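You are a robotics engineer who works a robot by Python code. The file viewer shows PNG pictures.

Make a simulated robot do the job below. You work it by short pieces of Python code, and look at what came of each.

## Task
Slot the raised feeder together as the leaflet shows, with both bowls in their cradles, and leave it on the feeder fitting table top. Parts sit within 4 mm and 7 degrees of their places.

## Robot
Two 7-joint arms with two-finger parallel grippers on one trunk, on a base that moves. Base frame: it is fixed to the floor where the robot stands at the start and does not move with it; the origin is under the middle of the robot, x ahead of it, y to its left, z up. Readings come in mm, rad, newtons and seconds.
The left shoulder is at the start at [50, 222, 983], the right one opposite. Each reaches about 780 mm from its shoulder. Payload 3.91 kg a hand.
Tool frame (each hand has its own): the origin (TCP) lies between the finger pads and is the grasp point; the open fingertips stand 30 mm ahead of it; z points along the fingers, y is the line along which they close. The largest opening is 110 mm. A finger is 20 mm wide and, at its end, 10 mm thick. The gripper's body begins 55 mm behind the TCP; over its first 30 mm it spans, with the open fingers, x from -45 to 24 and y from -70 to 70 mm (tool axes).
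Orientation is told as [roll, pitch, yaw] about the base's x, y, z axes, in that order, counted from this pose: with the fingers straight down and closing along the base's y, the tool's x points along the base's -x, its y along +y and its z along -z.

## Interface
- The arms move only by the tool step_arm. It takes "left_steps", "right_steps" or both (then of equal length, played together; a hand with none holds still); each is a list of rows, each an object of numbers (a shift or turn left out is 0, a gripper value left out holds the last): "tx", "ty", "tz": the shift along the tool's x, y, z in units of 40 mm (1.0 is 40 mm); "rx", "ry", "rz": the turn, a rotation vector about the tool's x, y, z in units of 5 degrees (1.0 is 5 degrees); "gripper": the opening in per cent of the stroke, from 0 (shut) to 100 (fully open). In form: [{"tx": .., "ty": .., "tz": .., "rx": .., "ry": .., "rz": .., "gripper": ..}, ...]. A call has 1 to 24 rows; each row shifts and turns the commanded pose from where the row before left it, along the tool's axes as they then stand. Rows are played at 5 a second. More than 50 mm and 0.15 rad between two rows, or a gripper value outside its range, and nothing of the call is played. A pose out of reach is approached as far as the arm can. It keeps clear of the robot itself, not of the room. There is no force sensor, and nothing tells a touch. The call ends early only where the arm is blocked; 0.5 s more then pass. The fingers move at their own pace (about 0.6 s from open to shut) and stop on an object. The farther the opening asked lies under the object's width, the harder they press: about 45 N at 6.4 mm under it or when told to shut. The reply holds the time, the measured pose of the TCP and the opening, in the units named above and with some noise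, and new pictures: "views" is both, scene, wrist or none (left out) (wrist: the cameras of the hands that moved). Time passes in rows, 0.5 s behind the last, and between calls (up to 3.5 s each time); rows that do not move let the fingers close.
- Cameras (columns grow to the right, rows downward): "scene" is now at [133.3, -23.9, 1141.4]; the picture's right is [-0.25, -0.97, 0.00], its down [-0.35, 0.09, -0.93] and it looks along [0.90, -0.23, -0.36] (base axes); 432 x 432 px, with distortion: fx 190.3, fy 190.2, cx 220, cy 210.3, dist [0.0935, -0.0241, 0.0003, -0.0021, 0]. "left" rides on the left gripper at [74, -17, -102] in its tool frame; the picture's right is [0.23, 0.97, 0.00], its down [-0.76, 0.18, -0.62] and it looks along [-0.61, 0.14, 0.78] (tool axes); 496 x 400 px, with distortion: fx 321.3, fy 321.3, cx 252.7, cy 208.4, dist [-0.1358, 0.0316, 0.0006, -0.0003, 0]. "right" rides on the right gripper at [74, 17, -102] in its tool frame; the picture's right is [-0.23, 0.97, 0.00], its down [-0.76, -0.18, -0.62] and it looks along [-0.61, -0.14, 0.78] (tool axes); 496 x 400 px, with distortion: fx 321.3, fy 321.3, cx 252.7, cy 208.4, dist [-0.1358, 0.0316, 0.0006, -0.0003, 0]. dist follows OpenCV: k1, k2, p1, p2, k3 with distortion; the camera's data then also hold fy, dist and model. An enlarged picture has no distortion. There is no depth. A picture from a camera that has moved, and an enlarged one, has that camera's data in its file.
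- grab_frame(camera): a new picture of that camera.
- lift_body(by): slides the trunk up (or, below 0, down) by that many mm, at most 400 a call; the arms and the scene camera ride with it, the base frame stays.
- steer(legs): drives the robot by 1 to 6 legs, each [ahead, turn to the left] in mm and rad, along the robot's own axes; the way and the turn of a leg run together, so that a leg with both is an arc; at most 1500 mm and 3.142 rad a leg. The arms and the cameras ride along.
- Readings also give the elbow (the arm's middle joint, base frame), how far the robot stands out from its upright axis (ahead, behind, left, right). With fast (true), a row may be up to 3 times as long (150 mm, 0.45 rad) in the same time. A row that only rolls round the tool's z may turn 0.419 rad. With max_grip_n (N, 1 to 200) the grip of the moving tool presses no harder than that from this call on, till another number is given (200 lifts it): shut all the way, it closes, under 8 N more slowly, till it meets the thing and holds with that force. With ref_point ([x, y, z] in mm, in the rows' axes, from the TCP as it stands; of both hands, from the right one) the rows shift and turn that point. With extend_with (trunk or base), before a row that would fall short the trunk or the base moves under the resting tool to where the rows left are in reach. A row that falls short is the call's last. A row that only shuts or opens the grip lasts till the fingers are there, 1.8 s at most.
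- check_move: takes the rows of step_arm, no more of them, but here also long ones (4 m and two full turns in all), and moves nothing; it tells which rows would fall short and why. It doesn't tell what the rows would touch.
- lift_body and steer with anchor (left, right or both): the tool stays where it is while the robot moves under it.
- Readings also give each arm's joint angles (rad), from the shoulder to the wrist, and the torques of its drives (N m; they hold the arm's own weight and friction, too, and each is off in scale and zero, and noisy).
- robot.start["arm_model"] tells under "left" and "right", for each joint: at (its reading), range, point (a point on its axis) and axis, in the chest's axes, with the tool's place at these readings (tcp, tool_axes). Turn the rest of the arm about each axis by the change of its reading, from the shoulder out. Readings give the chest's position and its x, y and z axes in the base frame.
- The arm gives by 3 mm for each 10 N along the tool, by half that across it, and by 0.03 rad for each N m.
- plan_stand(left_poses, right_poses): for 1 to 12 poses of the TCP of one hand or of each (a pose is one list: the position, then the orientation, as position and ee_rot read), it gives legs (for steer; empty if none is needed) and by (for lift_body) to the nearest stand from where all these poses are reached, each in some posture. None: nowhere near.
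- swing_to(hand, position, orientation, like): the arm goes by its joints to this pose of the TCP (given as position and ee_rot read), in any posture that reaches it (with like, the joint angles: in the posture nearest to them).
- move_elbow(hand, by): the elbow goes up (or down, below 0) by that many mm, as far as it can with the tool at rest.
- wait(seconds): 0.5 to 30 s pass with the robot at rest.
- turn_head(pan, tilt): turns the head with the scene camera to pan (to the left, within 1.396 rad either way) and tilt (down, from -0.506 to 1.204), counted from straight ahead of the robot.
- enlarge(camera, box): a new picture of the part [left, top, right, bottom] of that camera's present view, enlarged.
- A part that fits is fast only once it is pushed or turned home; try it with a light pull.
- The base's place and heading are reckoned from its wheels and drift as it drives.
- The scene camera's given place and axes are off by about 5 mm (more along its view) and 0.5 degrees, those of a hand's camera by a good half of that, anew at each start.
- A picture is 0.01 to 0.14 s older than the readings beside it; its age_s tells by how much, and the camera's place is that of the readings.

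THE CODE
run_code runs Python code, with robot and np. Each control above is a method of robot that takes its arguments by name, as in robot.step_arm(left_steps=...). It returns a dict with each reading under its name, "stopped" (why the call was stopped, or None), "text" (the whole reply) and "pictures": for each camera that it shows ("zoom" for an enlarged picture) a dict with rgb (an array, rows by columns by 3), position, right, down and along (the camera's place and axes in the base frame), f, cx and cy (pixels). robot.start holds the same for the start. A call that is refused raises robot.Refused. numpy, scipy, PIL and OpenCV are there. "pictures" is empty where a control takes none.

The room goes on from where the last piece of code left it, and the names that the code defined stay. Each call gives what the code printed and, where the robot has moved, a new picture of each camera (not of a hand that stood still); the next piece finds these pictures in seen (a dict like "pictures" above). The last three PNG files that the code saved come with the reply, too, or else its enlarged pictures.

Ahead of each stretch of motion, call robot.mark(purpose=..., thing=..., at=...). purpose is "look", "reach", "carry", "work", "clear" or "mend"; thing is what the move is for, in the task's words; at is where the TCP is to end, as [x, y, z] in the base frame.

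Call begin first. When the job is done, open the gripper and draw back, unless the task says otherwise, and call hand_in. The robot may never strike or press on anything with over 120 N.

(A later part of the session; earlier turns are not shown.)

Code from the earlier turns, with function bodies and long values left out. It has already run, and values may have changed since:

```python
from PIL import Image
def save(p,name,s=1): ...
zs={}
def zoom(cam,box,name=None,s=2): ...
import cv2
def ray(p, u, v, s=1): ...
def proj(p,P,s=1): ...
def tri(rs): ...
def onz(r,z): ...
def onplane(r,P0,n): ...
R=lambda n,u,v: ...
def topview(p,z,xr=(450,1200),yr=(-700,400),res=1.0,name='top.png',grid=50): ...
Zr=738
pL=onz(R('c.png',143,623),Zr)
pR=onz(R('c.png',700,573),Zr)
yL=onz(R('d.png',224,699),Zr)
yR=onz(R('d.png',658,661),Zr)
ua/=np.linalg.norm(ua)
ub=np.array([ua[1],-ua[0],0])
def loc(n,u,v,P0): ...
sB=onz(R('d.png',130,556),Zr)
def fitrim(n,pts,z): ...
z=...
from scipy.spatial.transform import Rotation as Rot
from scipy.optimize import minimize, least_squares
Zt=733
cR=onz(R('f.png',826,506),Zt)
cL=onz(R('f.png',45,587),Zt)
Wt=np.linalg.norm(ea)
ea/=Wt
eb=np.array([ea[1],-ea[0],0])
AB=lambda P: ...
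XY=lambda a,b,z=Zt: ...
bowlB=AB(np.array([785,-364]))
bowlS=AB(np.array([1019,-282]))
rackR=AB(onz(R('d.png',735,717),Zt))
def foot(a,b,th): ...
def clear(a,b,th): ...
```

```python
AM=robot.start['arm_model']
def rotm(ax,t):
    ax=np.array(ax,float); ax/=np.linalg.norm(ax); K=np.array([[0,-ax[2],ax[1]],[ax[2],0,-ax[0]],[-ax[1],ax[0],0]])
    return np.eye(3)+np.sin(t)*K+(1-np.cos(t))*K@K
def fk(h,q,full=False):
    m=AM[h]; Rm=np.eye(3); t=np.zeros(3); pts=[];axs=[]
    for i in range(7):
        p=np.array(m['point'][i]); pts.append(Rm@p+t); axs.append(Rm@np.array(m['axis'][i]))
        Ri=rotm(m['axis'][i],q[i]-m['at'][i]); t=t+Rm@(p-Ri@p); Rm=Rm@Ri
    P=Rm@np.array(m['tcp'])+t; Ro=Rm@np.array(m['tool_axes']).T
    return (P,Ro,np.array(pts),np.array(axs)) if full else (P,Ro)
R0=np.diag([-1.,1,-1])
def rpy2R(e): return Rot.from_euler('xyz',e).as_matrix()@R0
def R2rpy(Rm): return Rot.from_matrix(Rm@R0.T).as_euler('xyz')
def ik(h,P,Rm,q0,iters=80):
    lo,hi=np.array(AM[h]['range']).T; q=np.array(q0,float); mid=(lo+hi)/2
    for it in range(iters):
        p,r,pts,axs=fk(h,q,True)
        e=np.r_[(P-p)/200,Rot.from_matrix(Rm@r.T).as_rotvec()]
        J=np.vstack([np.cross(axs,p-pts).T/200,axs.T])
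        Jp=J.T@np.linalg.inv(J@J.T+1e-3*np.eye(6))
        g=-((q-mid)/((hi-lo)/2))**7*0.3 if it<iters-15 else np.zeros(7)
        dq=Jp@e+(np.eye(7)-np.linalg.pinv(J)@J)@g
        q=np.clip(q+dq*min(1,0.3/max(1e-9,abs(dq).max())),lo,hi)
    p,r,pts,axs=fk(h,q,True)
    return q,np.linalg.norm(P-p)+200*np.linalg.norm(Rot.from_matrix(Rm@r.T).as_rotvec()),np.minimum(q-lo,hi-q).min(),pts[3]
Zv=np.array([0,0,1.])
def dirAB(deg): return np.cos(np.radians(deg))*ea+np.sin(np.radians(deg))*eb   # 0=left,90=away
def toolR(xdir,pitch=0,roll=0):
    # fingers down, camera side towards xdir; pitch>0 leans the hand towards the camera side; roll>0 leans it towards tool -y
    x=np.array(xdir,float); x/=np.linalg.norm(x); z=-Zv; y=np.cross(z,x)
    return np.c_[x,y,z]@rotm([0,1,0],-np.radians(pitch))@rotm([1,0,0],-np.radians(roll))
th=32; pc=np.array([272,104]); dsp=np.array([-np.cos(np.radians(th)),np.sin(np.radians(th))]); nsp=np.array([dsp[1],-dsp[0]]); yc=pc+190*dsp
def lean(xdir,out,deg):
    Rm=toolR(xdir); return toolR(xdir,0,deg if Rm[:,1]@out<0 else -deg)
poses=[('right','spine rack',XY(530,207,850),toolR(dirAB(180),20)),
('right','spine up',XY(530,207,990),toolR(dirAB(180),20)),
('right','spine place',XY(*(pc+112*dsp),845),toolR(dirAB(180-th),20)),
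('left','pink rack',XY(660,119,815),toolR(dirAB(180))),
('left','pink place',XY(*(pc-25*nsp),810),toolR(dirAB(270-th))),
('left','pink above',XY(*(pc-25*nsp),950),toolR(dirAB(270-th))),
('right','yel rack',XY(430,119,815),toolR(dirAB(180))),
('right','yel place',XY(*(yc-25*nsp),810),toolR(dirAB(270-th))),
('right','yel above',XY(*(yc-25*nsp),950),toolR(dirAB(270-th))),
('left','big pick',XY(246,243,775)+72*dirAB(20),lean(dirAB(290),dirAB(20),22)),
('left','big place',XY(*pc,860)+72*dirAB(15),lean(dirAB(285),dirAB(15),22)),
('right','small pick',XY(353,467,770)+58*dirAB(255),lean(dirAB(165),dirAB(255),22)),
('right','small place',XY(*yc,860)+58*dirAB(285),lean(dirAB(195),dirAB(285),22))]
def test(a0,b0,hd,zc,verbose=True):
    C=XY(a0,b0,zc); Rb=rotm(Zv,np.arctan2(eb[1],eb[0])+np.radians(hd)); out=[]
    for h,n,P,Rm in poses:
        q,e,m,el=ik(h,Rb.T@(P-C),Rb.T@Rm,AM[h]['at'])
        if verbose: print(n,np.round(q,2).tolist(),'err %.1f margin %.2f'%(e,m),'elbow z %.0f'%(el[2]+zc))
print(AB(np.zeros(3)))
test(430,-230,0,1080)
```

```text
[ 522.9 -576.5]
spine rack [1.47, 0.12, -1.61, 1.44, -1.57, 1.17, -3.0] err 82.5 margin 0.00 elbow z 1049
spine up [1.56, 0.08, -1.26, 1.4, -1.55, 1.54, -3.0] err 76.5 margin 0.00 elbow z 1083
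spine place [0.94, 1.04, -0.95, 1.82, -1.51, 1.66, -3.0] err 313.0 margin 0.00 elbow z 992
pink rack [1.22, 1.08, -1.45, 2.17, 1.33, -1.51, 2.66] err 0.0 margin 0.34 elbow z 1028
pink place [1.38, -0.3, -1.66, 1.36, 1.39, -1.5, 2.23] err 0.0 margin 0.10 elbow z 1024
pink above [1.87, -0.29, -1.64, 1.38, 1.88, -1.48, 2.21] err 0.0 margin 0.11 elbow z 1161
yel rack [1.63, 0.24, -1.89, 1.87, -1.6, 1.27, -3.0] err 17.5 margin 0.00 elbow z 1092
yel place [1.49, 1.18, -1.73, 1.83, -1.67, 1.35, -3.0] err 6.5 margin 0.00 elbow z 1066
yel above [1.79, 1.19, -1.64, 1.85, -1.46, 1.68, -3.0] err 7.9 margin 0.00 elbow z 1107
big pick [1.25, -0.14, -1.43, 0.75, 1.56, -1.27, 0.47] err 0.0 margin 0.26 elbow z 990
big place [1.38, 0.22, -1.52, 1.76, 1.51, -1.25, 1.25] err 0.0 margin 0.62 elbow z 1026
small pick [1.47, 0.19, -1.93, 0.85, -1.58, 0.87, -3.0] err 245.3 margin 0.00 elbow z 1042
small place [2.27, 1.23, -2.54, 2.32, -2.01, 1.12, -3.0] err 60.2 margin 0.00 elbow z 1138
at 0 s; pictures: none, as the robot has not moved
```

```python
poses=[('right','spine rack',XY(538,207,842),toolR(dirAB(0),-38)),
('right','spine up',XY(538,207,985),toolR(dirAB(0),-38)),
('right','spine place',XY(*(pc+105*dsp),837),toolR(dirAB(-th),-38)),
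('left','pink rack',XY(680,119,815),toolR(dirAB(180))),
('left','pink place',XY(*(pc+25*nsp),810),toolR(dirAB(270-th))),
('left','pink above',XY(*(pc+25*nsp),920),toolR(dirAB(270-th))),
('right','yel rack',XY(425,119,815),toolR(dirAB(0))),
('right','yel place',XY(*(yc-25*nsp),810),toolR(dirAB(90-th))),
('right','yel above',XY(*(yc-25*nsp),920),toolR(dirAB(90-th))),
('left','big pick',XY(246,243,780)+74*dirAB(25),lean(dirAB(295),dirAB(25),22)),
('left','big place',XY(*pc,860)+74*dirAB(15),lean(dirAB(285),dirAB(15),22)),
('right','small pick',XY(353,467,775)+60*dirAB(255),lean(dirAB(345),dirAB(255),22)),
('right','small place',XY(*yc,860)+60*dirAB(285),lean(dirAB(15),dirAB(285),22))]
for c in [(400,-260,0,1040),(380,-260,0,1000),(400,-230,0,1040),(420,-260,-10,1040)]:
    print(c); test(*c)
```

```text
(400, -260, 0, 1040)
spine rack [1.47, 0.13, -1.59, 1.33, -1.38, 0.91, -0.47] err 0.0 margin 0.53 elbow z 1009
spine up [1.79, 0.12, -1.56, 1.29, -1.1, 1.05, -0.45] err 0.0 margin 0.52 elbow z 1104
spine place [1.48, 0.98, -1.61, 1.56, -0.96, 1.46, -1.62] err 0.0 margin 0.55 elbow z 1022
pink rack [1.48, 1.18, -1.58, 2.06, 1.49, -1.5, 2.46] err 0.0 margin 0.45 elbow z 1027
pink place [1.56, -0.11, -1.69, 1.38, 1.58, -1.45, 2.05] err 0.0 margin 0.29 elbow z 1034
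pink above [1.86, -0.11, -1.67, 1.36, 1.88, -1.51, 2.01] err 0.0 margin 0.29 elbow z 1122
yel rack [1.65, 0.18, -1.77, 1.72, -1.52, 1.37, -0.05] err 0.0 margin 0.58 elbow z 1061
yel place [1.55, 1.06, -1.68, 1.76, -1.6, 1.45, 0.15] err 0.0 margin 0.56 elbow z 1035
yel above [1.92, 1.04, -1.8, 1.74, -1.38, 1.61, 0.13] err 0.0 margin 0.39 elbow z 1094
big pick [1.36, -0.18, -1.4, 0.53, 1.66, -1.4, 0.22] err 0.0 margin 0.22 elbow z 983
big place [1.48, 0.31, -1.48, 1.73, 1.65, -1.29, 1.14] err 0.0 margin 0.71 elbow z 1016
small pick [1.42, 0.02, -1.6, 0.54, -1.74, 1.06, -1.27] err 0.0 margin 0.42 elbow z 994
small place [1.63, 1.21, -1.65, 2.25, -1.94, 1.44, -0.24] err 0.0 margin 0.27 elbow z 1045
(380, -260, 0, 1000)
spine rack [1.56, 0.07, -1.58, 1.28, -1.31, 0.94, -0.44] err 0.0 margin 0.47 elbow z 996
spine up [1.87, 0.03, -1.55, 1.16, -1.03, 1.11, -0.46] err 0.0 margin 0.43 elbow z 1088
spine place [1.58, 0.95, -1.63, 1.59, -0.9, 1.48, -1.53] err 0.0 margin 0.53 elbow z 1001
pink rack [1.65, 1.23, -1.65, 2.05, 1.6, -1.56, 2.39] err 0.0 margin 0.45 elbow z 1008
pink place [1.69, -0.04, -1.7, 1.47, 1.7, -1.45, 2.06] err 0.0 margin 0.36 elbow z 1033
pink above [1.96, -0.05, -1.66, 1.4, 1.98, -1.54, 1.98] err 0.0 margin 0.35 elbow z 1112
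yel rack [1.77, 0.12, -1.76, 1.66, -1.39, 1.39, -0.06] err 0.0 margin 0.52 elbow z 1054
yel place [1.69, 1.02, -1.73, 1.79, -1.52, 1.51, 0.2] err 0.0 margin 0.50 elbow z 1018
yel above [2.05, 0.97, -1.85, 1.72, -1.29, 1.65, 0.16] err 0.0 margin 0.35 elbow z 1080
big pick [1.43, -0.07, -1.42, 0.71, 1.73, -1.44, 0.31] err 0.0 margin 0.34 elbow z 962
big place [1.58, 0.37, -1.46, 1.77, 1.76, -1.33, 1.13] err 0.0 margin 0.68 elbow z 1004
small pick [1.49, -0.02, -1.6, 0.53, -1.71, 1.12, -1.24] err 0.0 margin 0.38 elbow z 975
small place [1.81, 1.13, -1.7, 2.24, -1.81, 1.5, -0.19] err 0.0 margin 0.27 elbow z 1032
(400, -230, 0, 1040)
spine rack [1.48, 0.17, -1.61, 1.48, -1.45, 0.87, -0.34] err 0.0 margin 0.57 elbow z 1012
spine up [1.81, 0.16, -1.58, 1.44, -1.13, 1.0, -0.34] err 0.0 margin 0.56 elbow z 1111
spine place [1.45, 1.06, -1.59, 1.7, -0.98, 1.43, -1.57] err 0.0 margin 0.58 elbow z 1020
pink rack [1.44, 1.25, -1.55, 2.18, 1.47, -1.51, 2.5] err 0.0 margin 0.33 elbow z 1026
pink place [1.57, -0.11, -1.7, 1.5, 1.58, -1.44, 2.16] err 0.0 margin 0.30 elbow z 1037
pink above [1.89, -0.1, -1.67, 1.48, 1.9, -1.48, 2.11] err 0.0 margin 0.30 elbow z 1131
yel rack [1.67, 0.18, -1.78, 1.83, -1.53, 1.36, 0.06] err 0.0 margin 0.59 elbow z 1064
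yel place [1.54, 1.14, -1.66, 1.89, -1.62, 1.46, 0.2] err 0.0 margin 0.55 elbow z 1033
yel above [1.94, 1.12, -1.79, 1.88, -1.39, 1.63, 0.18] err 0.0 margin 0.38 elbow z 1089
big pick [1.34, -0.04, -1.44, 0.86, 1.65, -1.36, 0.41] err 0.0 margin 0.36 elbow z 974
big place [1.49, 0.32, -1.49, 1.85, 1.63, -1.28, 1.25] err 0.0 margin 0.66 elbow z 1017
small pick [1.43, 0.17, -1.64, 0.88, -1.81, 1.07, -1.05] err 0.0 margin 0.57 elbow z 998
small place [1.62, 1.27, -1.64, 2.36, -1.95, 1.47, -0.2] err 0.0 margin 0.15 elbow z 1043
(420, -260, -10, 1040)
spine rack [1.45, -0.07, -1.57, 1.15, -1.31, 0.97, -0.65] err 0.0 margin 0.33 elbow z 1005
spine up [1.78, -0.08, -1.55, 1.11, -1.02, 1.11, -0.61] err 0.0 margin 0.32 elbow z 1103
spine place [1.53, 0.7, -1.68, 1.33, -0.91, 1.52, -1.74] err 0.0 margin 0.48 elbow z 1027
pink rack [1.35, 1.42, -1.46, 2.22, 1.47, -1.5, 2.54] err 0.0 margin 0.30 elbow z 1028
pink place [1.58, 0.04, -1.71, 1.49, 1.59, -1.43, 2.18] err 0.0 margin 0.44 elbow z 1039
pink above [1.88, 0.04, -1.71, 1.47, 1.89, -1.48, 2.13] err 0.0 margin 0.44 elbow z 1129
yel rack [1.64, 0.03, -1.76, 1.6, -1.5, 1.38, -0.19] err 0.0 margin 0.43 elbow z 1058
yel place [1.58, 0.8, -1.71, 1.56, -1.56, 1.44, 0.02] err 0.0 margin 0.57 elbow z 1039
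yel above [1.89, 0.78, -1.81, 1.54, -1.34, 1.57, -0.0] err 0.0 margin 0.44 elbow z 1106
big pick [1.33, 0.12, -1.39, 0.89, 1.64, -1.36, 0.45] err 0.0 margin 0.52 elbow z 972
big place [1.47, 0.47, -1.47, 1.86, 1.61, -1.28, 1.28] err 0.0 margin 0.65 elbow z 1015
small pick [1.39, -0.36, -1.63, 0.03, -1.56, 1.03, -1.61] err 29.8 margin 0.00 elbow z 991
small place [1.65, 0.98, -1.68, 2.08, -1.91, 1.38, -0.34] err 0.0 margin 0.43 elbow z 1052
at 0 s; pictures: none, as the robot has not moved
```

```python
robot.mark(purpose='look',thing='feeder fitting table',at=[456,91,1003])
r=robot.turn_head(pan=-0.1,tilt=0.88)
print(r['text'])
p=r['pictures']['scene']; print({a:(v if a!='rgb' else v.shape) for a,v in p.items()})
save(p,'s1.png',2); zs['s1.png']=p
```

```text
t: 1.3
left_position: [456.1, 91.4, 1003.4]
left_ee_rot: [0.0, 0.001, 0.0]
left_width: 110.2
left_joint angles: [1.85, 0.372, -1.265, 1.384, 1.772, -2.011, 1.1]
left_joint torques: [13.09, 0.73, 5.15, -1.13, 0.07, 0.08, 0.0]
left_elbow: [322.1, 311.4, 1065.1]
right_position: [339.6, -218.5, 1068.4]
right_ee_rot: [0.0, 0.001, 0.0]
right_width: 109.9
right_joint angles: [2.318, 0.864, -1.552, 1.782, -0.927, 2.011, -2.07]
right_joint torques: [8.04, -3.26, 5.18, -2.07, -0.01, -0.03, -0.03]
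right_elbow: [203.6, -433.8, 1123.5]
trunk travel left (down, up): [-225.0, 257.0]
robot x, y, heading: [0.5, 1.3, 0.001]
stands out: [503.0, 293.0, 383.0, 498.0]
chest position: [0.5, -0.8, 982.6]
chest axes: [[1.0, 0.0, 0.0], [0.0, 1.0, 0.0], [0.0, 0.0, 1.0]]
head pan, tilt: [-0.099, 0.878]
{'position': array([ 118.6,   -7.9, 1095.6]), 'right': array([-0.1, -1. ,  0. ]), 'down': array([-0.8,  0.1, -0.6]), 'along': array([ 0.6, -0.1, -0.8]), 'f': 190.3, 'cx': 220.0, 'cy': 210.3, 'fy': 190.2, 'dist': array([ 0.1, -0. ,  0. , -0. ,  0. ]), 'model': 'radial', 'age_s': 0.035, 'rgb': (432, 432, 3)}
at 1 s; pictures: scene, s1.png
```

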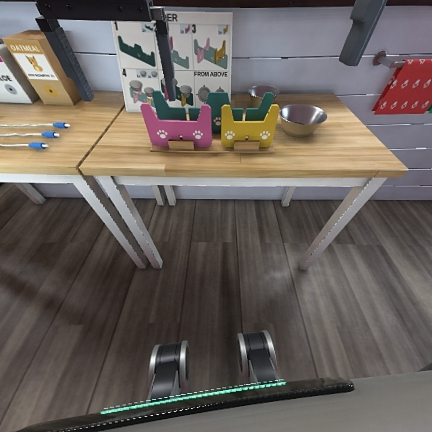

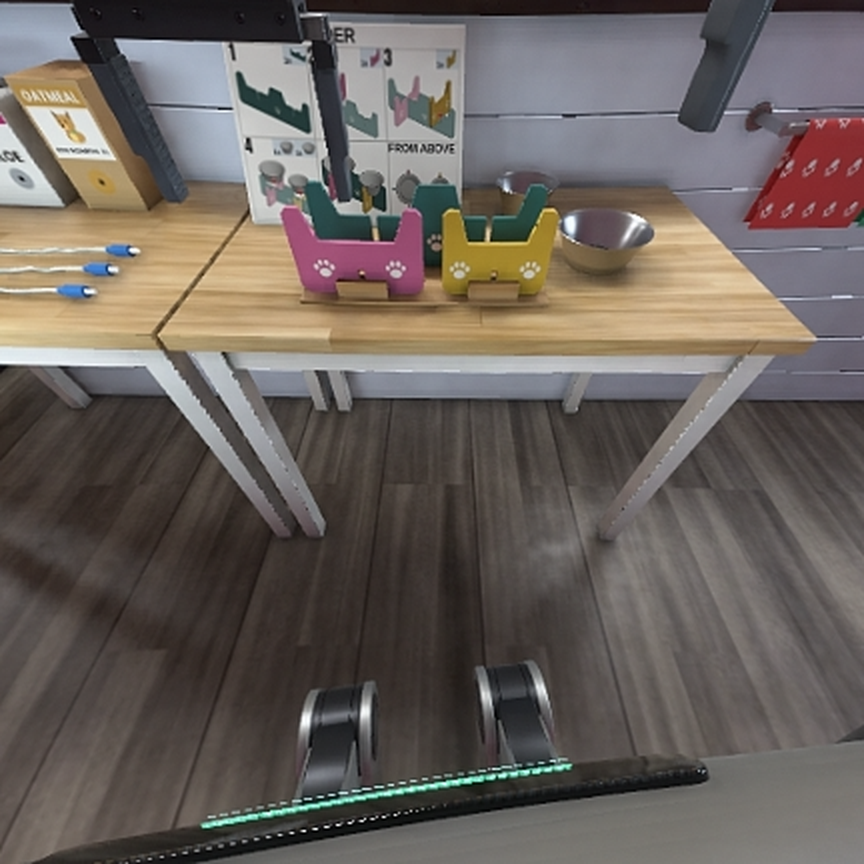

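```python
zoom('scene',[108,10,178,80],'l1.png')
zoom('scene',[108,0,238,120],'l2.png')
for u,v,z in [(340,683,0),(340,683,100),(340,683,500),(512,662,100),(400,788,1000),(400,788,700),(312,537,0),(606,540,0)]:
    P=onz(R('s1.png',u,v),z); print(P,AB(P))
for u,v in [(160,338),(815,341),(670,187)]:
    P=onz(R('s1.png',u,v),733); print(P,AB(P))
```

```text
[261.9 211.1   0. ] [ 761.2 -339.1]
[248.8 191.1 100. ] [ 739.9 -349.9]
[196.5 111.1 500. ] [ 654.8 -393.3]
[ 246.7 -178.1  100. ] [ 372.7 -311.9]
[ 115.1   -0.5 1000. ] [ 534.9 -462. ]
[104.3  22.6 700. ] [ 556.7 -475.3]
[621.  321.4   0. ] [909.9   5.9]
[ 527.5 -535.     0. ] [48.4  6. ]
[612.7 346.2 733. ] [933.6  -5.1]
[ 511.7 -574.7  733. ] [ 7.2 -5.4]
[1064.4 -635.   733. ] [  7.4 550.6]
at 1 s; pictures: l1.png, l2.png
```

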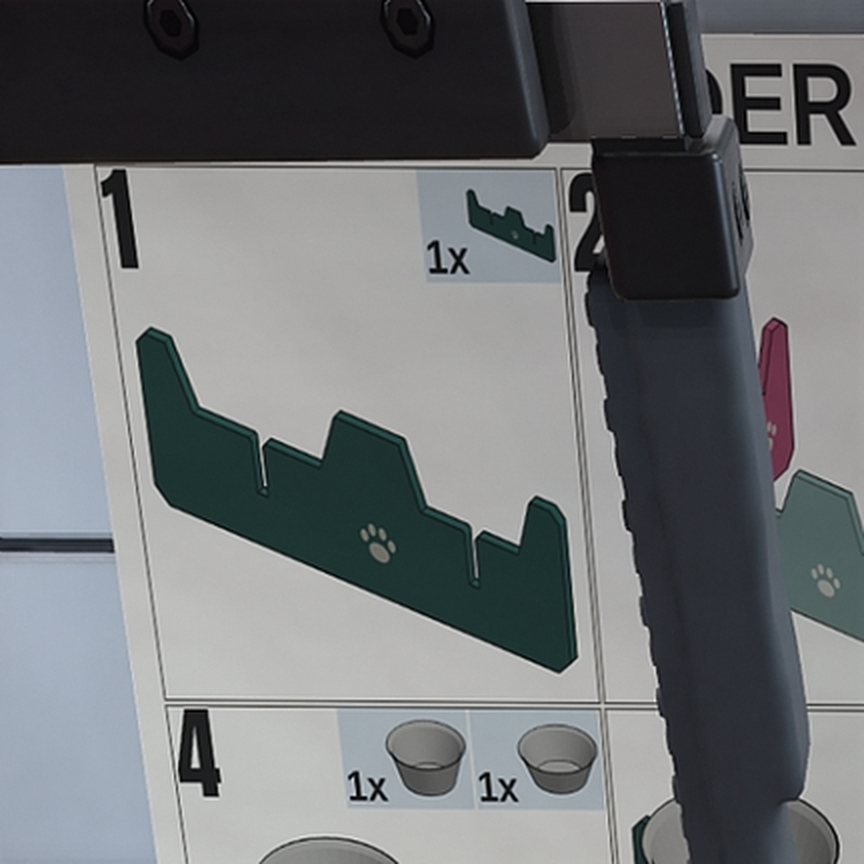

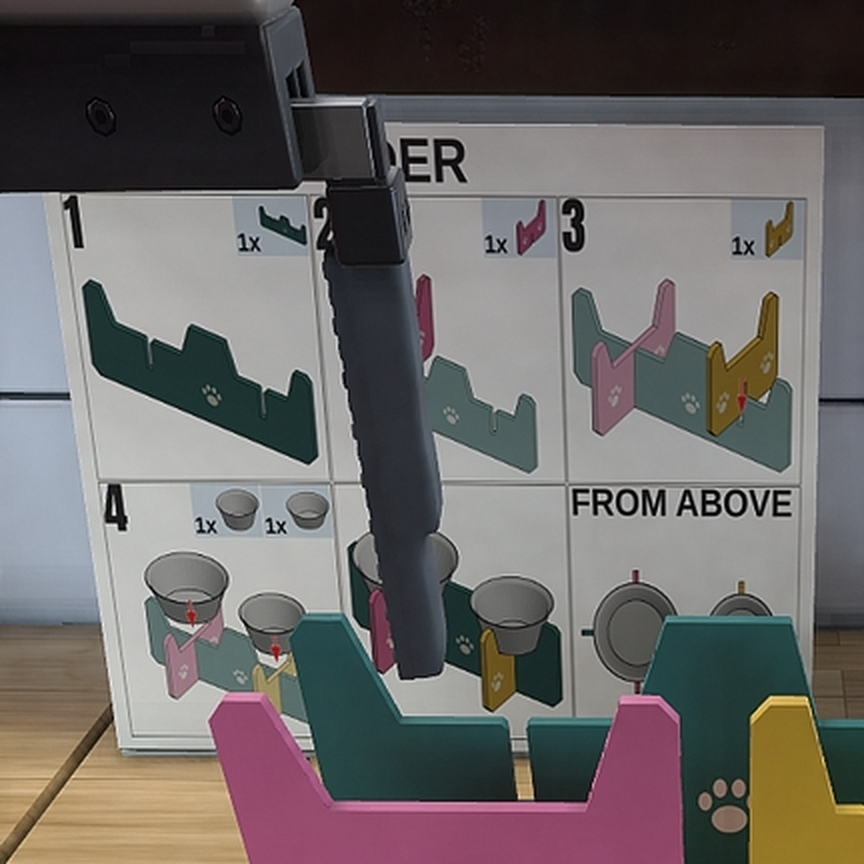

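```python
tgt=XY(398,-262); hd=np.arctan2(eb[1],eb[0])
def arcs(legs,s=(0.5,1.3,0.001)):
    x,y,t=s
    for L,d in legs:
        if abs(d)<1e-6: x+=L*np.cos(t); y+=L*np.sin(t)
        else: x+=L/d*(np.sin(t+d)-np.sin(t)); y+=L/d*(np.cos(t)-np.cos(t+d))
        t+=d
    return np.array([x,y,t])
sol=least_squares(lambda v:(arcs([(v[0],v[1]),(v[0],v[2])])-[tgt[0],tgt[1],hd])*[1,1,500],[180,-0.8,0.7]).x
print(tgt,sol.tolist())
robot.mark(purpose='reach',thing='green spine panel',at=[float(v) for v in XY(490,195,1053)])
r=robot.lift_body(by=50)
r=robot.steer(legs=[[float(sol[0]),float(sol[1])],[float(sol[0]),float(sol[2])]])
print(r['text'])
```

```text
[ 299.  -158.4  733. ] [174.87682256567822, -0.9290419856559379, 0.8191185013592399]
t: 7.6
left_position: [761.9, -112.2, 1051.8]
left_ee_rot: [0.002, -0.001, -0.093]
left_width: 110.2
left_joint angles: [1.848, 0.37, -1.265, 1.384, 1.772, -2.009, 1.098]
left_joint torques: [13.16, 0.45, 5.17, -1.41, 0.03, 0.06, 0.05]
left_elbow: [648.1, 119.3, 1118.7]
right_position: [616.9, -409.0, 1118.6]
right_ee_rot: [0.0, 0.0, -0.093]
right_width: 109.9
right_joint angles: [2.316, 0.864, -1.55, 1.782, -0.927, 2.012, -2.07]
right_joint torques: [8.28, -2.92, 5.16, -1.75, -0.03, -0.07, -0.04]
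right_elbow: [461.4, -613.7, 1175.4]
trunk travel left (down, up): [-275.0, 208.0]
robot x, y, heading: [301.2, -155.6, -0.094]
stands out: [503.0, 293.0, 382.0, 498.0]
chest position: [299.1, -159.4, 1033.0]
chest axes: [[0.9956, -0.0934, 0.0002], [0.0934, 0.9956, 0.0002], [-0.0002, -0.0002, 1.0]]
head pan, tilt: [-0.099, 0.878]
at 8 s; pictures: scene, right, left
```

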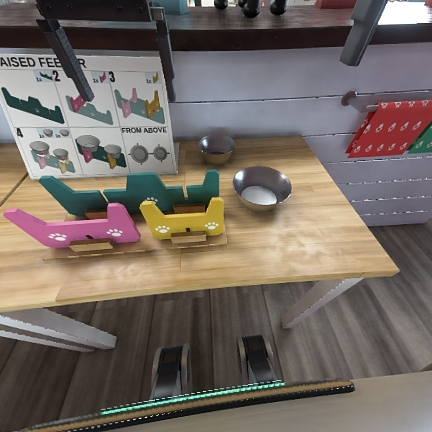

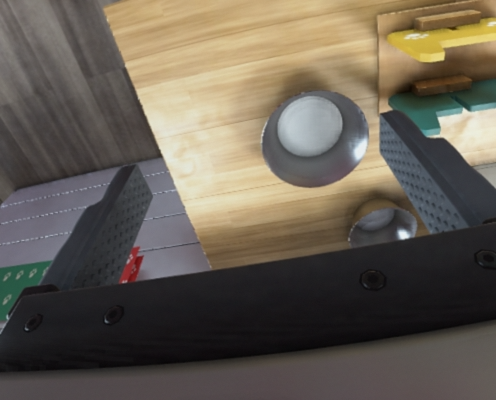

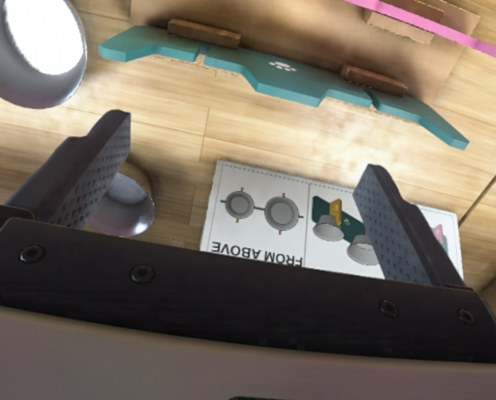

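```python
st1=r
np.set_printoptions(precision=2,suppress=True,linewidth=150)
zoom('scene',[30,150,140,260],'s2a.png');
zoom('scene',[125,155,230,260],'s2b.png');
zoom('scene',[190,125,300,235],'s2c.png');
```

```text
at 8 s; pictures: s2a.png, s2b.png, s2c.png
```

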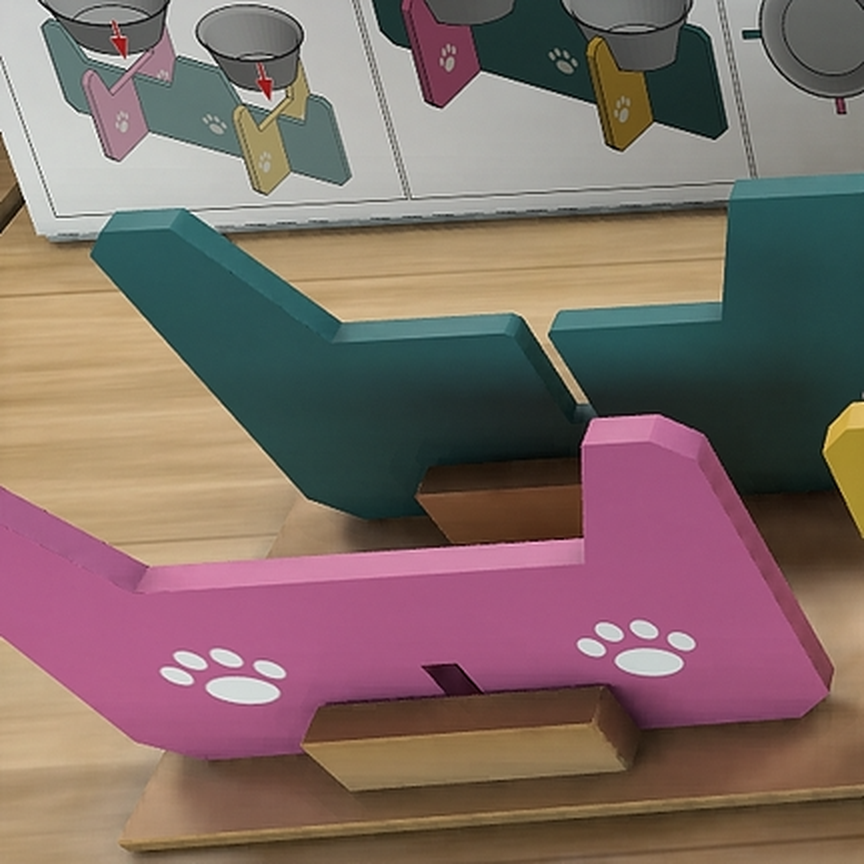

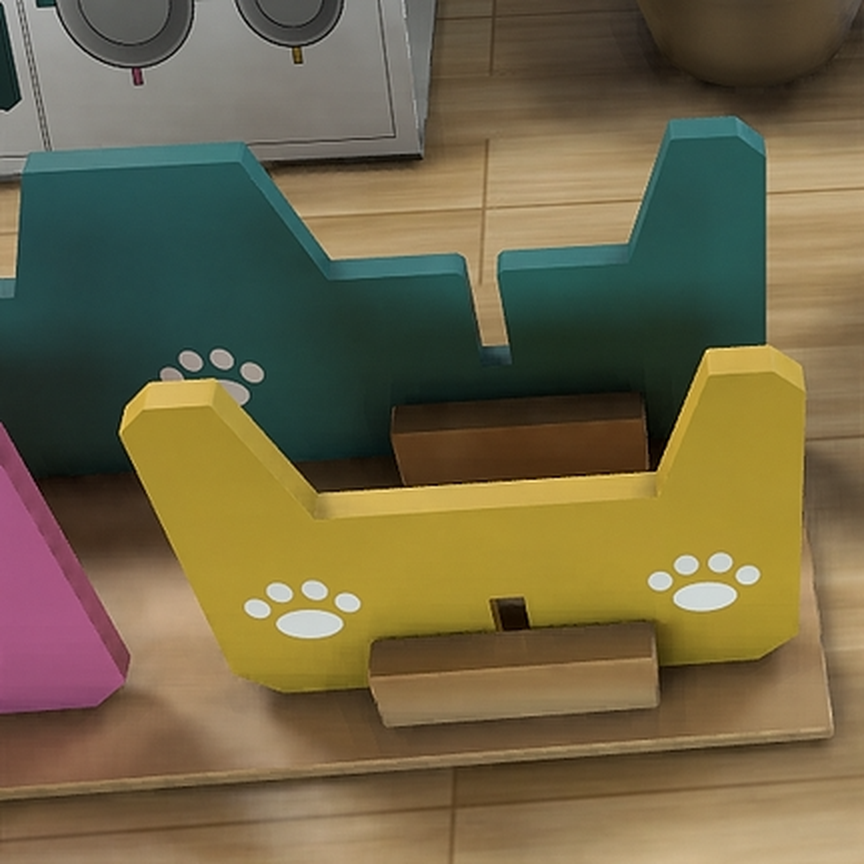

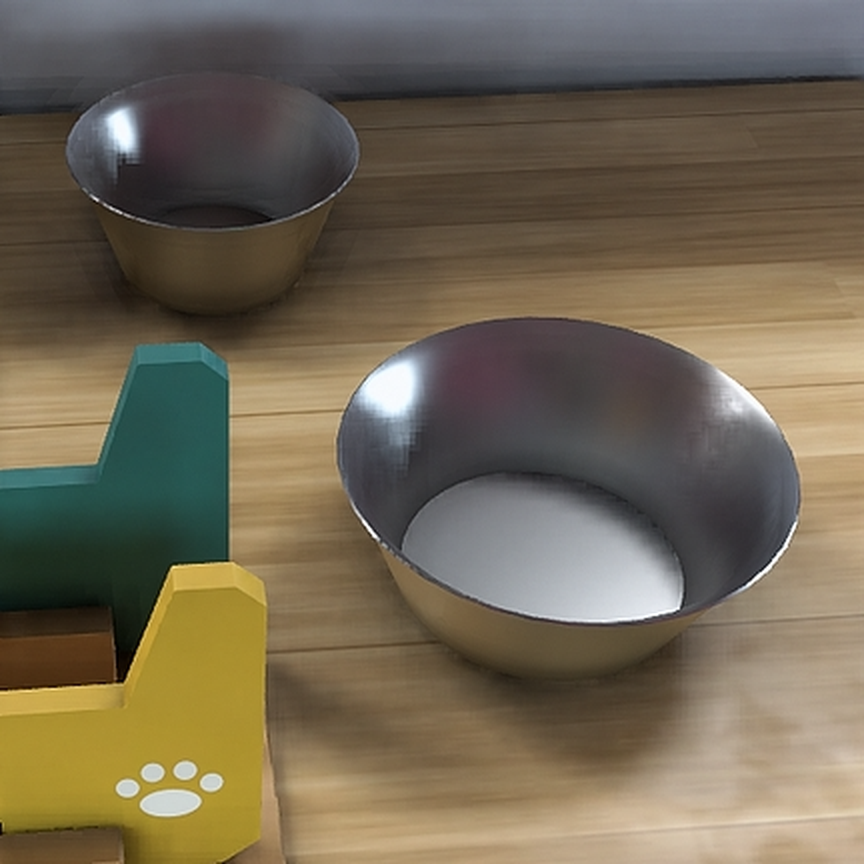

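```python
zoom('left',[90,0,300,130],'l2a.png');
zoom('left',[280,0,496,165],'l2b.png');
zoom('right',[350,0,496,140],'r2a.png');
```

```text
at 8 s; pictures: l2a.png, l2b.png, r2a.png
```

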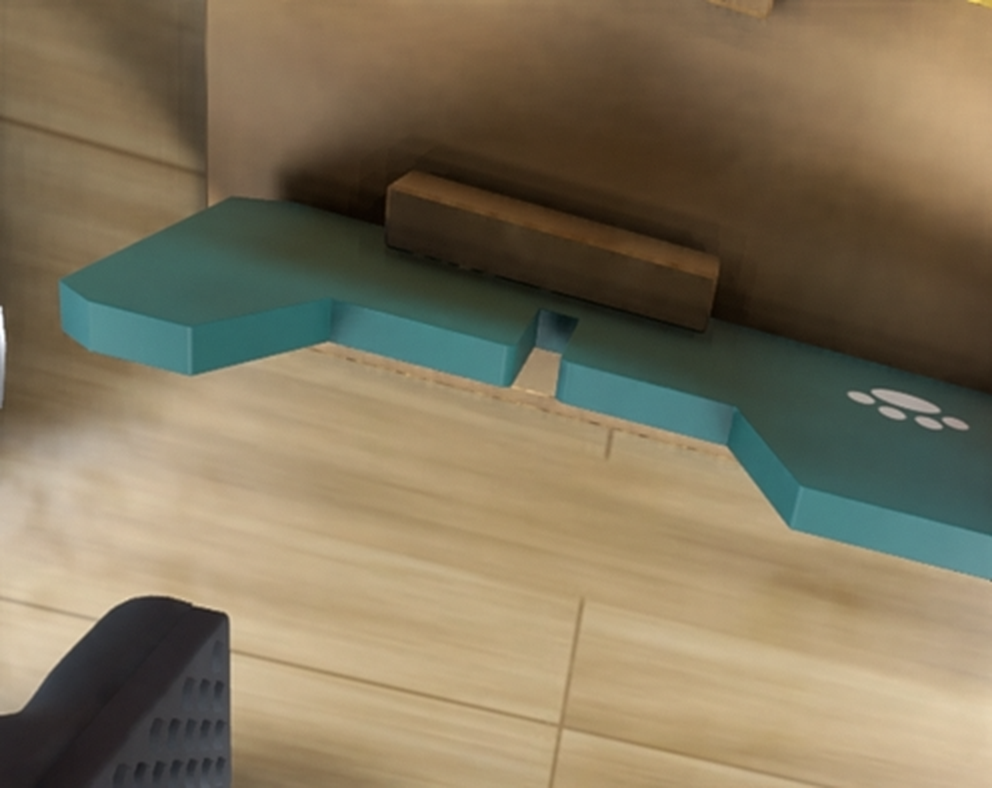

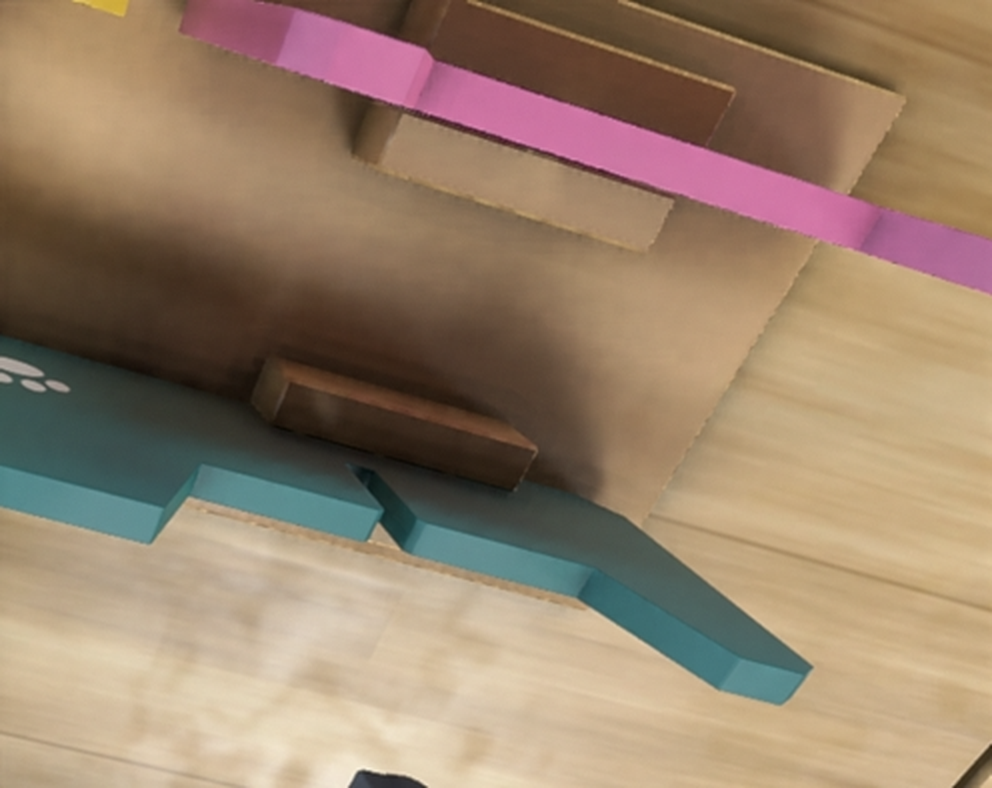

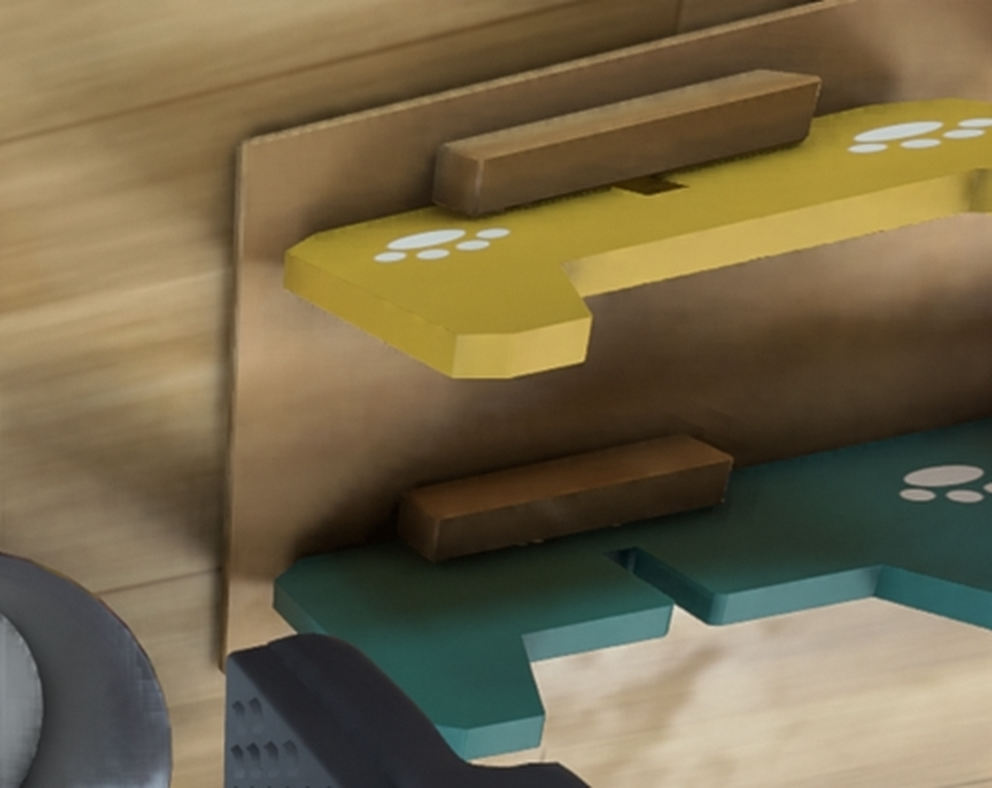

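```python
G0=dict(T=9.,H=127.,Hc=81.,Hs=40.5,cb=12.,ct=8.,w=10.,c=2.,Wp=99.,Wy=83.,rbp=56.7,rtp=74.3,rby=44.7,rty=59.,D=190.)
def outline(nm,g):
    T,H,Hc,Hs,cb,ct,w,c,D=[g[k] for k in 'T H Hc Hs cb ct w c D'.split()]
    if nm in('pink','yel'):
        k=nm[0]; W,rb,rt=g['W'+k],g['rb'+k],g['rt'+k]
        half=[('st',w/2,Hs),('sm',w/2,c),('so',w/2+c,0),('bot',W-cb,0),('low',W,cb),('high',W,H-ct),('eo',W-ct,H),('ei',rt,H),('cr',rb,Hc)]
        return [(n+'R',s,h) for n,s,h in half]+[(n+'L',-s,h) for n,s,h in half[::-1]]
    Wp,Wy=g['Wp'],g['Wy']
    sl=lambda k,x:[(k+'soR',x+w/2+c,Hc),(k+'smR',x+w/2,Hc-c),(k+'sbR',x+w/2,Hs),(k+'sbL',x-w/2,Hs),(k+'smL',x-w/2,Hc-c),(k+'soL',x-w/2-c,Hc)]
    return [('botR',D+Wy-cb,0),('lowR',D+Wy,cb),('highR',D+Wy,H-ct),('eoR',D+Wy-ct,H),('eiR',D+g['rty'],H),('ycrR',D+g['rby'],Hc)]+sl('y',D)+\
      [('ycrL',D-g['rby'],Hc),('humpR',D-g['rty'],H),('humpL',g['rtp'],H),('pcrR',g['rbp'],Hc)]+sl('p',0)+\
      [('pcrL',-g['rbp'],Hc),('eiL',-g['rtp'],H),('eoL',-Wp+ct,H),('highL',-Wp,H-ct),('lowL',-Wp,cb),('botL',-Wp+cb,0)]
def vloc(nm,g):
    d={}
    for n,s,h in outline(nm,g): d[n+'.F']=np.array([s,-g['T']/2,h]); d[n+'.B']=np.array([s,g['T']/2,h])
    return d
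def poseR(p):  # p: x,y,z,yaw(of s axis),lean(about s),tip(about t)
    return rotm(Zv,p[3])@rotm([1,0,0],p[4])@rotm([0,1,0],p[5])
def corr(p,e):
    # e: 3 shifts (mm) and 3 turns (rad) in the camera's own axes
    M=np.c_[p['right'],p['down'],p['along']]; U,_,Vt=np.linalg.svd(M); M=U@Vt
    M2=M@Rot.from_rotvec(e[3:6]).as_matrix(); q=dict(p); q['position']=np.array(p['position'])+M@e[:3]; q['right'],q['down'],q['along']=M2.T
    return q
camof={'c.png':('scene',0),'d.png':('scene',0),'g.png':('left',0),'h.png':('right',0),'s2a.png':('scene',1),'s2b.png':('scene',1),'s2c.png':('scene',1),'l2a.png':('left',1),'l2b.png':('left',1),'r2a.png':('right',1)}
obs=[]
def add(img,nm,d):
    for k,(u,v) in d.items(): obs.append((img,nm,k,u,v))
add('c.png','pink',{'botL.F':(143,623),'lowL.F':(96,597),'highL.F':(32,294),'eoL.F':(58,268),'eiL.F':(117,264),'crL.F':(203,393),'crR.F':(583,366),'eiR.F':(629,233),'eoR.F':(684,231),'highR.F':(711,252),'lowR.F':(730,539),'botR.F':(700,573),'stL.F':(391,494),'stR.F':(426,491)})
add('d.png','yel',{'botL.F':(224,699),'lowL.F':(185,669),'highL.F':(166,363),'eoL.F':(193,341),'eiL.F':(245,338),'crL.F':(298,470),'crR.F':(585,448),'eiR.F':(634,315),'eoR.F':(680,312),'highR.F':(706,331),'lowR.F':(696,624),'botR.F':(658,661),'stL.F':(427,573),'stR.F':(458,571)})
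add('d.png','spine',{'humpL.F':(47,235),'humpR.F':(220,226),'ycrL.F':(267,343),'ysbL.F':(383,437),'ysbR.F':(409,435),'ycrR.F':(521,325),'eiR.F':(562,206),'eoR.F':(614,204),'highR.F':(636,223)})
add('c.png','spine',{'highL.F':(170,168),'eoL.F':(190,145),'humpL.F':(692,116)})
add('g.png','pink',{'botL.F':(833,450),'botR.F':(221,291),'lowL.F':(874,487),'lowR.F':(159,306),'stL.F':(532,477),'stR.F':(496,468)})
add('h.png','yel',{'botL.F':(563,426),'botR.F':(122,463),'lowL.F':(611,448),'lowR.F':(90,490)})
add('s2a.png','spine',{'highL.F':(90,255),'eoL.F':(100,230),'eoL.B':(113,211),'eiL.F':(175,227),'eiL.B':(187,208),'pcrL.F':(332,343),'pcrL.B':(342,323),'pcrR.F':(722,323),'humpL.F':(731,199),'humpL.B':(736,180),'lowL.F':(306,497),'botL.F':(363,519)})
add('s2a.png','pink',{'crL.F':(136,594),'crL.B':(149,567),'crR.F':(584,565),'eiR.F':(583,446),'eiR.B':(591,418),'eoR.F':(655,442),'eoR.B':(661,414),'lowR.F':(829,689),'botR.F':(800,717),'botL.F':(200,759),'lowL.F':(135,743),'stL.F':(421,666),'stR.F':(457,663)})
add('s2b.png','spine',{'humpL.F':(22,172),'humpL.B':(29,153),'humpR.F':(241,162),'humpR.B':(245,142),'ycrL.F':(329,279),'ycrL.B':(332,260),'ycrR.F':(630,262),'ycrR.B':(627,243),'eiR.F':(671,138),'eiR.B':(669,119),'eoR.F':(739,135),'eoR.B':(736,116),'highR.F':(766,157),'ysbL.F':(484,365),'ysbR.F':(511,363)})
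add('s2b.png','yel',{'highL.F':(119,432),'eoL.F':(140,409),'eoL.B':(148,381),'eiL.F':(212,406),'eiL.B':(218,379),'crL.F':(312,519),'crL.B':(317,492),'crR.F':(659,497),'crR.B':(656,472),'eiR.F':(708,375),'eiR.B':(705,349),'eoR.F':(774,371),'eoR.B':(769,345),'highR.F':(806,392),'lowR.F':(797,634),'botR.F':(760,659),'botL.F':(284,693),'lowL.F':(232,673),'stL.F':(489,599),'stR.F':(524,597)})
add('l2a.png','spine',{'highR.F':(60,282),'highR.B':(62,329),'eoR.F':(88,302),'eoR.B':(90,350),'eiR.F':(191,327),'eiR.B':(191,375),'ycrR.F':(331,299),'ycrR.B':(329,342),'ycrL.F':(738,407),'ycrL.B':(728,446),'humpR.F':(800,486),'humpR.B':(790,528),'ysbR.F':(540,309),'ysbL.F':(578,318),'lowR.F':(232,197)})
add('l2b.png','spine',{'humpL.F':(164,508),'humpL.B':(150,544),'pcrR.F':(200,464),'pcrR.B':(188,497),'pcrL.F':(595,569),'pcrL.B':(578,598),'eiL.F':(738,657),'eiL.B':(720,689),'highL.F':(813,667),'eoL.B':(781,705)})
add('l2b.png','pink',{'crL.F':(882,209),'crL.B':(862,249),'crR.F':(434,62),'crR.B':(417,108)})
add('r2a.png','yel',{'highR.F':(456,334),'highR.B':(453,378),'eiR.F':(591,317),'eiR.B':(586,362),'crR.F':(563,262),'lowR.F':(286,252),'lowR.B':(284,287)})
add('r2a.png','spine',{'ycrR.F':(522,635),'eiR.F':(545,714),'eiR.B':(541,747),'ycrL.F':(881,565),'ycrL.B':(874,597),'lowR.F':(275,578)})
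free=[('c.png','rackL',69,683),('g.png','rackL',907,394),('s2a.png','rackL',121,843),('l2b.png','rackL',905,99),('d.png','rackR',735,706),('h.png','rackR',58,406),('s2b.png','rackR',834,727),('r2a.png','rackR',241,145)]
gk=list(G0); yaw0=np.arctan2(-ea[1],-ea[0])
def unpack(x):
    g=dict(zip(gk,x[:15])); E=dict(scene=x[15:21],left=x[21:27],right=x[27:33]); od=x[33:36]
    P=dict(pink=x[36:42],yel=x[42:48],spine=x[48:54]); F=dict(rackL=x[54:57],rackR=x[57:60]); return g,E,od,P,F
def camfor(img,E,od):
    c,s=camof[img]; p=corr(zs[img],E[c])
    if s==0:
        Rz=rotm(Zv,od[2]); p['position']=Rz@p['position']+np.r_[od[:2],0]
        for k in('right','down','along'): p[k]=Rz@p[k]
    return p
def resid(x,show=False):
    g,E,od,P,F=unpack(x); V={n:vloc(n,g) for n in P}; C={i:camfor(i,E,od) for i in camof}; out=[]
    for img,nm,k,u,v in obs:
        e=proj(C[img],P[nm][:3]+poseR(P[nm])@V[nm][k],2)[0]-[u,v]; out+=list(e/1.5)
        if show and np.linalg.norm(e)>3: print(img,nm,k,e)
    for img,nm,u,v in free:
        e=proj(C[img],F[nm],2)[0]-[u,v]; out+=list(e/1.5)
        if show and np.linalg.norm(e)>3: print(img,nm,e)
    out+=list(E['scene']/np.r_[4,4,6,[.007]*3])+list(E['left']/np.r_[2.5,2.5,3.5,[.004]*3])+list(E['right']/np.r_[2.5,2.5,3.5,[.004]*3])+list(od/[15,15,.03])
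    for n in P: out+=[P[n][4]/.015,P[n][5]/.001,(P[n][2]-F['rackL'][2])/.3]
    out+=[(F['rackL'][2]-F['rackR'][2])/.3,(g['c']-2)/.1]
    return np.array(out)
x0=np.r_[list(G0.values()),np.zeros(21),XY(660,119,738),yaw0,0,0,XY(448,119,738),yaw0,0,0,XY(643,207,738),yaw0,0,0,XY(760,90,738),XY(357,90,738)]
S=least_squares(resid,x0,loss='soft_l1',x_scale='jac'); g,E,od,P,F=unpack(S.x); rr=resid(S.x,True)
print('rms',np.sqrt((rr**2).mean())); print({k:round(v,2) for k,v in g.items()})
for k in E: print(k,E[k][:3],np.degrees(E[k][3:]))
print(od[:2],np.degrees(od[2]))
for k in P: print(k,P[k][:3],np.degrees(P[k][3:]))
print(F); cov=np.linalg.inv(S.jac.T@S.jac); print(np.sqrt(np.diag(cov))[[0,1,14,48,49,50]])
```

```text
c.png pink eoL.F [-4.34  2.47]
c.png pink eiL.F [-1.99  2.55]
c.png pink lowR.F [2.93 0.9 ]
c.png pink stL.F [ 4.12 -0.28]
d.png yel highL.F [-0.81  3.36]
d.png yel eoL.F [-3.85  1.28]
d.png yel eoR.F [ 5.48 -0.63]
d.png spine eoR.F [-3.99 -1.65]
d.png spine highR.F [-5.77 -2.17]
c.png spine highL.F [ 3.94 -2.22]
c.png spine eoL.F [ 3.59 -0.52]
s2a.png spine eoL.F [2.54 1.87]
s2a.png spine eoL.B [4.36 0.31]
s2a.png spine eiL.F [-6.39  1.47]
s2a.png spine eiL.B [-4.48  0.01]
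s2a.png spine lowL.F [4.72 1.53]
s2a.png spine botL.F [6.11 0.04]
s2a.png pink lowR.F [2.27 2.99]
s2a.png pink botL.F [3.8  1.06]
s2b.png spine eoR.F [-6.76  1.22]
s2b.png spine eoR.B [-6.05  1.03]
s2b.png spine highR.F [-7.25 -1.13]
s2b.png yel eoL.B [-3.03  0.58]
s2b.png yel eoR.F [3.74 0.15]
s2b.png yel eoR.B [5.72 0.84]
l2a.png spine highR.F [6.83 0.69]
l2a.png spine highR.B [7.67 2.51]
l2a.png spine eoR.F [ 5.04 -0.38]
l2a.png spine eoR.B [5.4  0.95]
l2a.png spine eiR.F [-3.12 -0.7 ]
l2a.png spine ycrR.F [-3.11 -1.29]
l2a.png spine ycrR.B [-3.1  -1.48]
l2a.png spine ycrL.F [-3.88 -0.71]
l2a.png spine lowR.F [6.15 1.74]
l2b.png spine eiL.F [3.61 1.01]
l2b.png pink crL.F [3.41 0.85]
l2b.png pink crL.B [-3.28  2.11]
r2a.png spine lowR.F [9.18 2.92]
c.png rackL [ 4.42 -2.18]
d.png rackR [ 1.91 -2.5 ]
r2a.png rackR [ 4.15 -0.04]
rms 1.3437754745459545
{'T': np.float64(8.57), 'H': np.float64(126.05), 'Hc': np.float64(80.69), 'Hs': np.float64(40.22), 'cb': np.float64(12.14), 'ct': np.float64(7.43), 'w': np.float64(9.49), 'c': np.float64(2.0), 'Wp': np.float64(98.84), 'Wy': np.float64(83.1), 'rbp': np.float64(56.33), 'rtp': np.float64(74.34), 'rby': np.float64(44.41), 'rty': np.float64(58.78), 'D': np.float64(191.35)}
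scene [-0.55  3.1  -2.92] [0.72 0.6  0.07]
left [ 0.32 -0.27  0.58] [-0.31  0.04 -0.12]
right [-0.18  2.25  3.37] [ 0.25 -0.34  0.08]
[-1.7   0.22] -0.08543555863449452
pink [705.68  52.07 743.11] [-96.28   0.24   0.02]
yel [ 682.23 -157.77  742.92] [-96.6    0.01  -0.03]
spine [794.01  27.13 743.3 ] [-96.17   0.35   0.1 ]
{'rackL': array([686.72, 154.04, 742.8 ]), 'rackR': array([ 642.03, -244.56,  742.51])}
[0.13 1.12 1.63 3.09 2.7  4.6 ]
at 8 s; pictures: none, as the robot has not moved
```

```python
from scipy.ndimage import map_coordinates, gaussian_filter
from matplotlib.path import Path as MPath
```

```text
Traceback (most recent call last):
  File "code18", line 2, in <module>
    from matplotlib.path import Path as MPath
ModuleNotFoundError: No module named 'matplotlib'
at 8 s; pictures: none, as the robot has not moved
```

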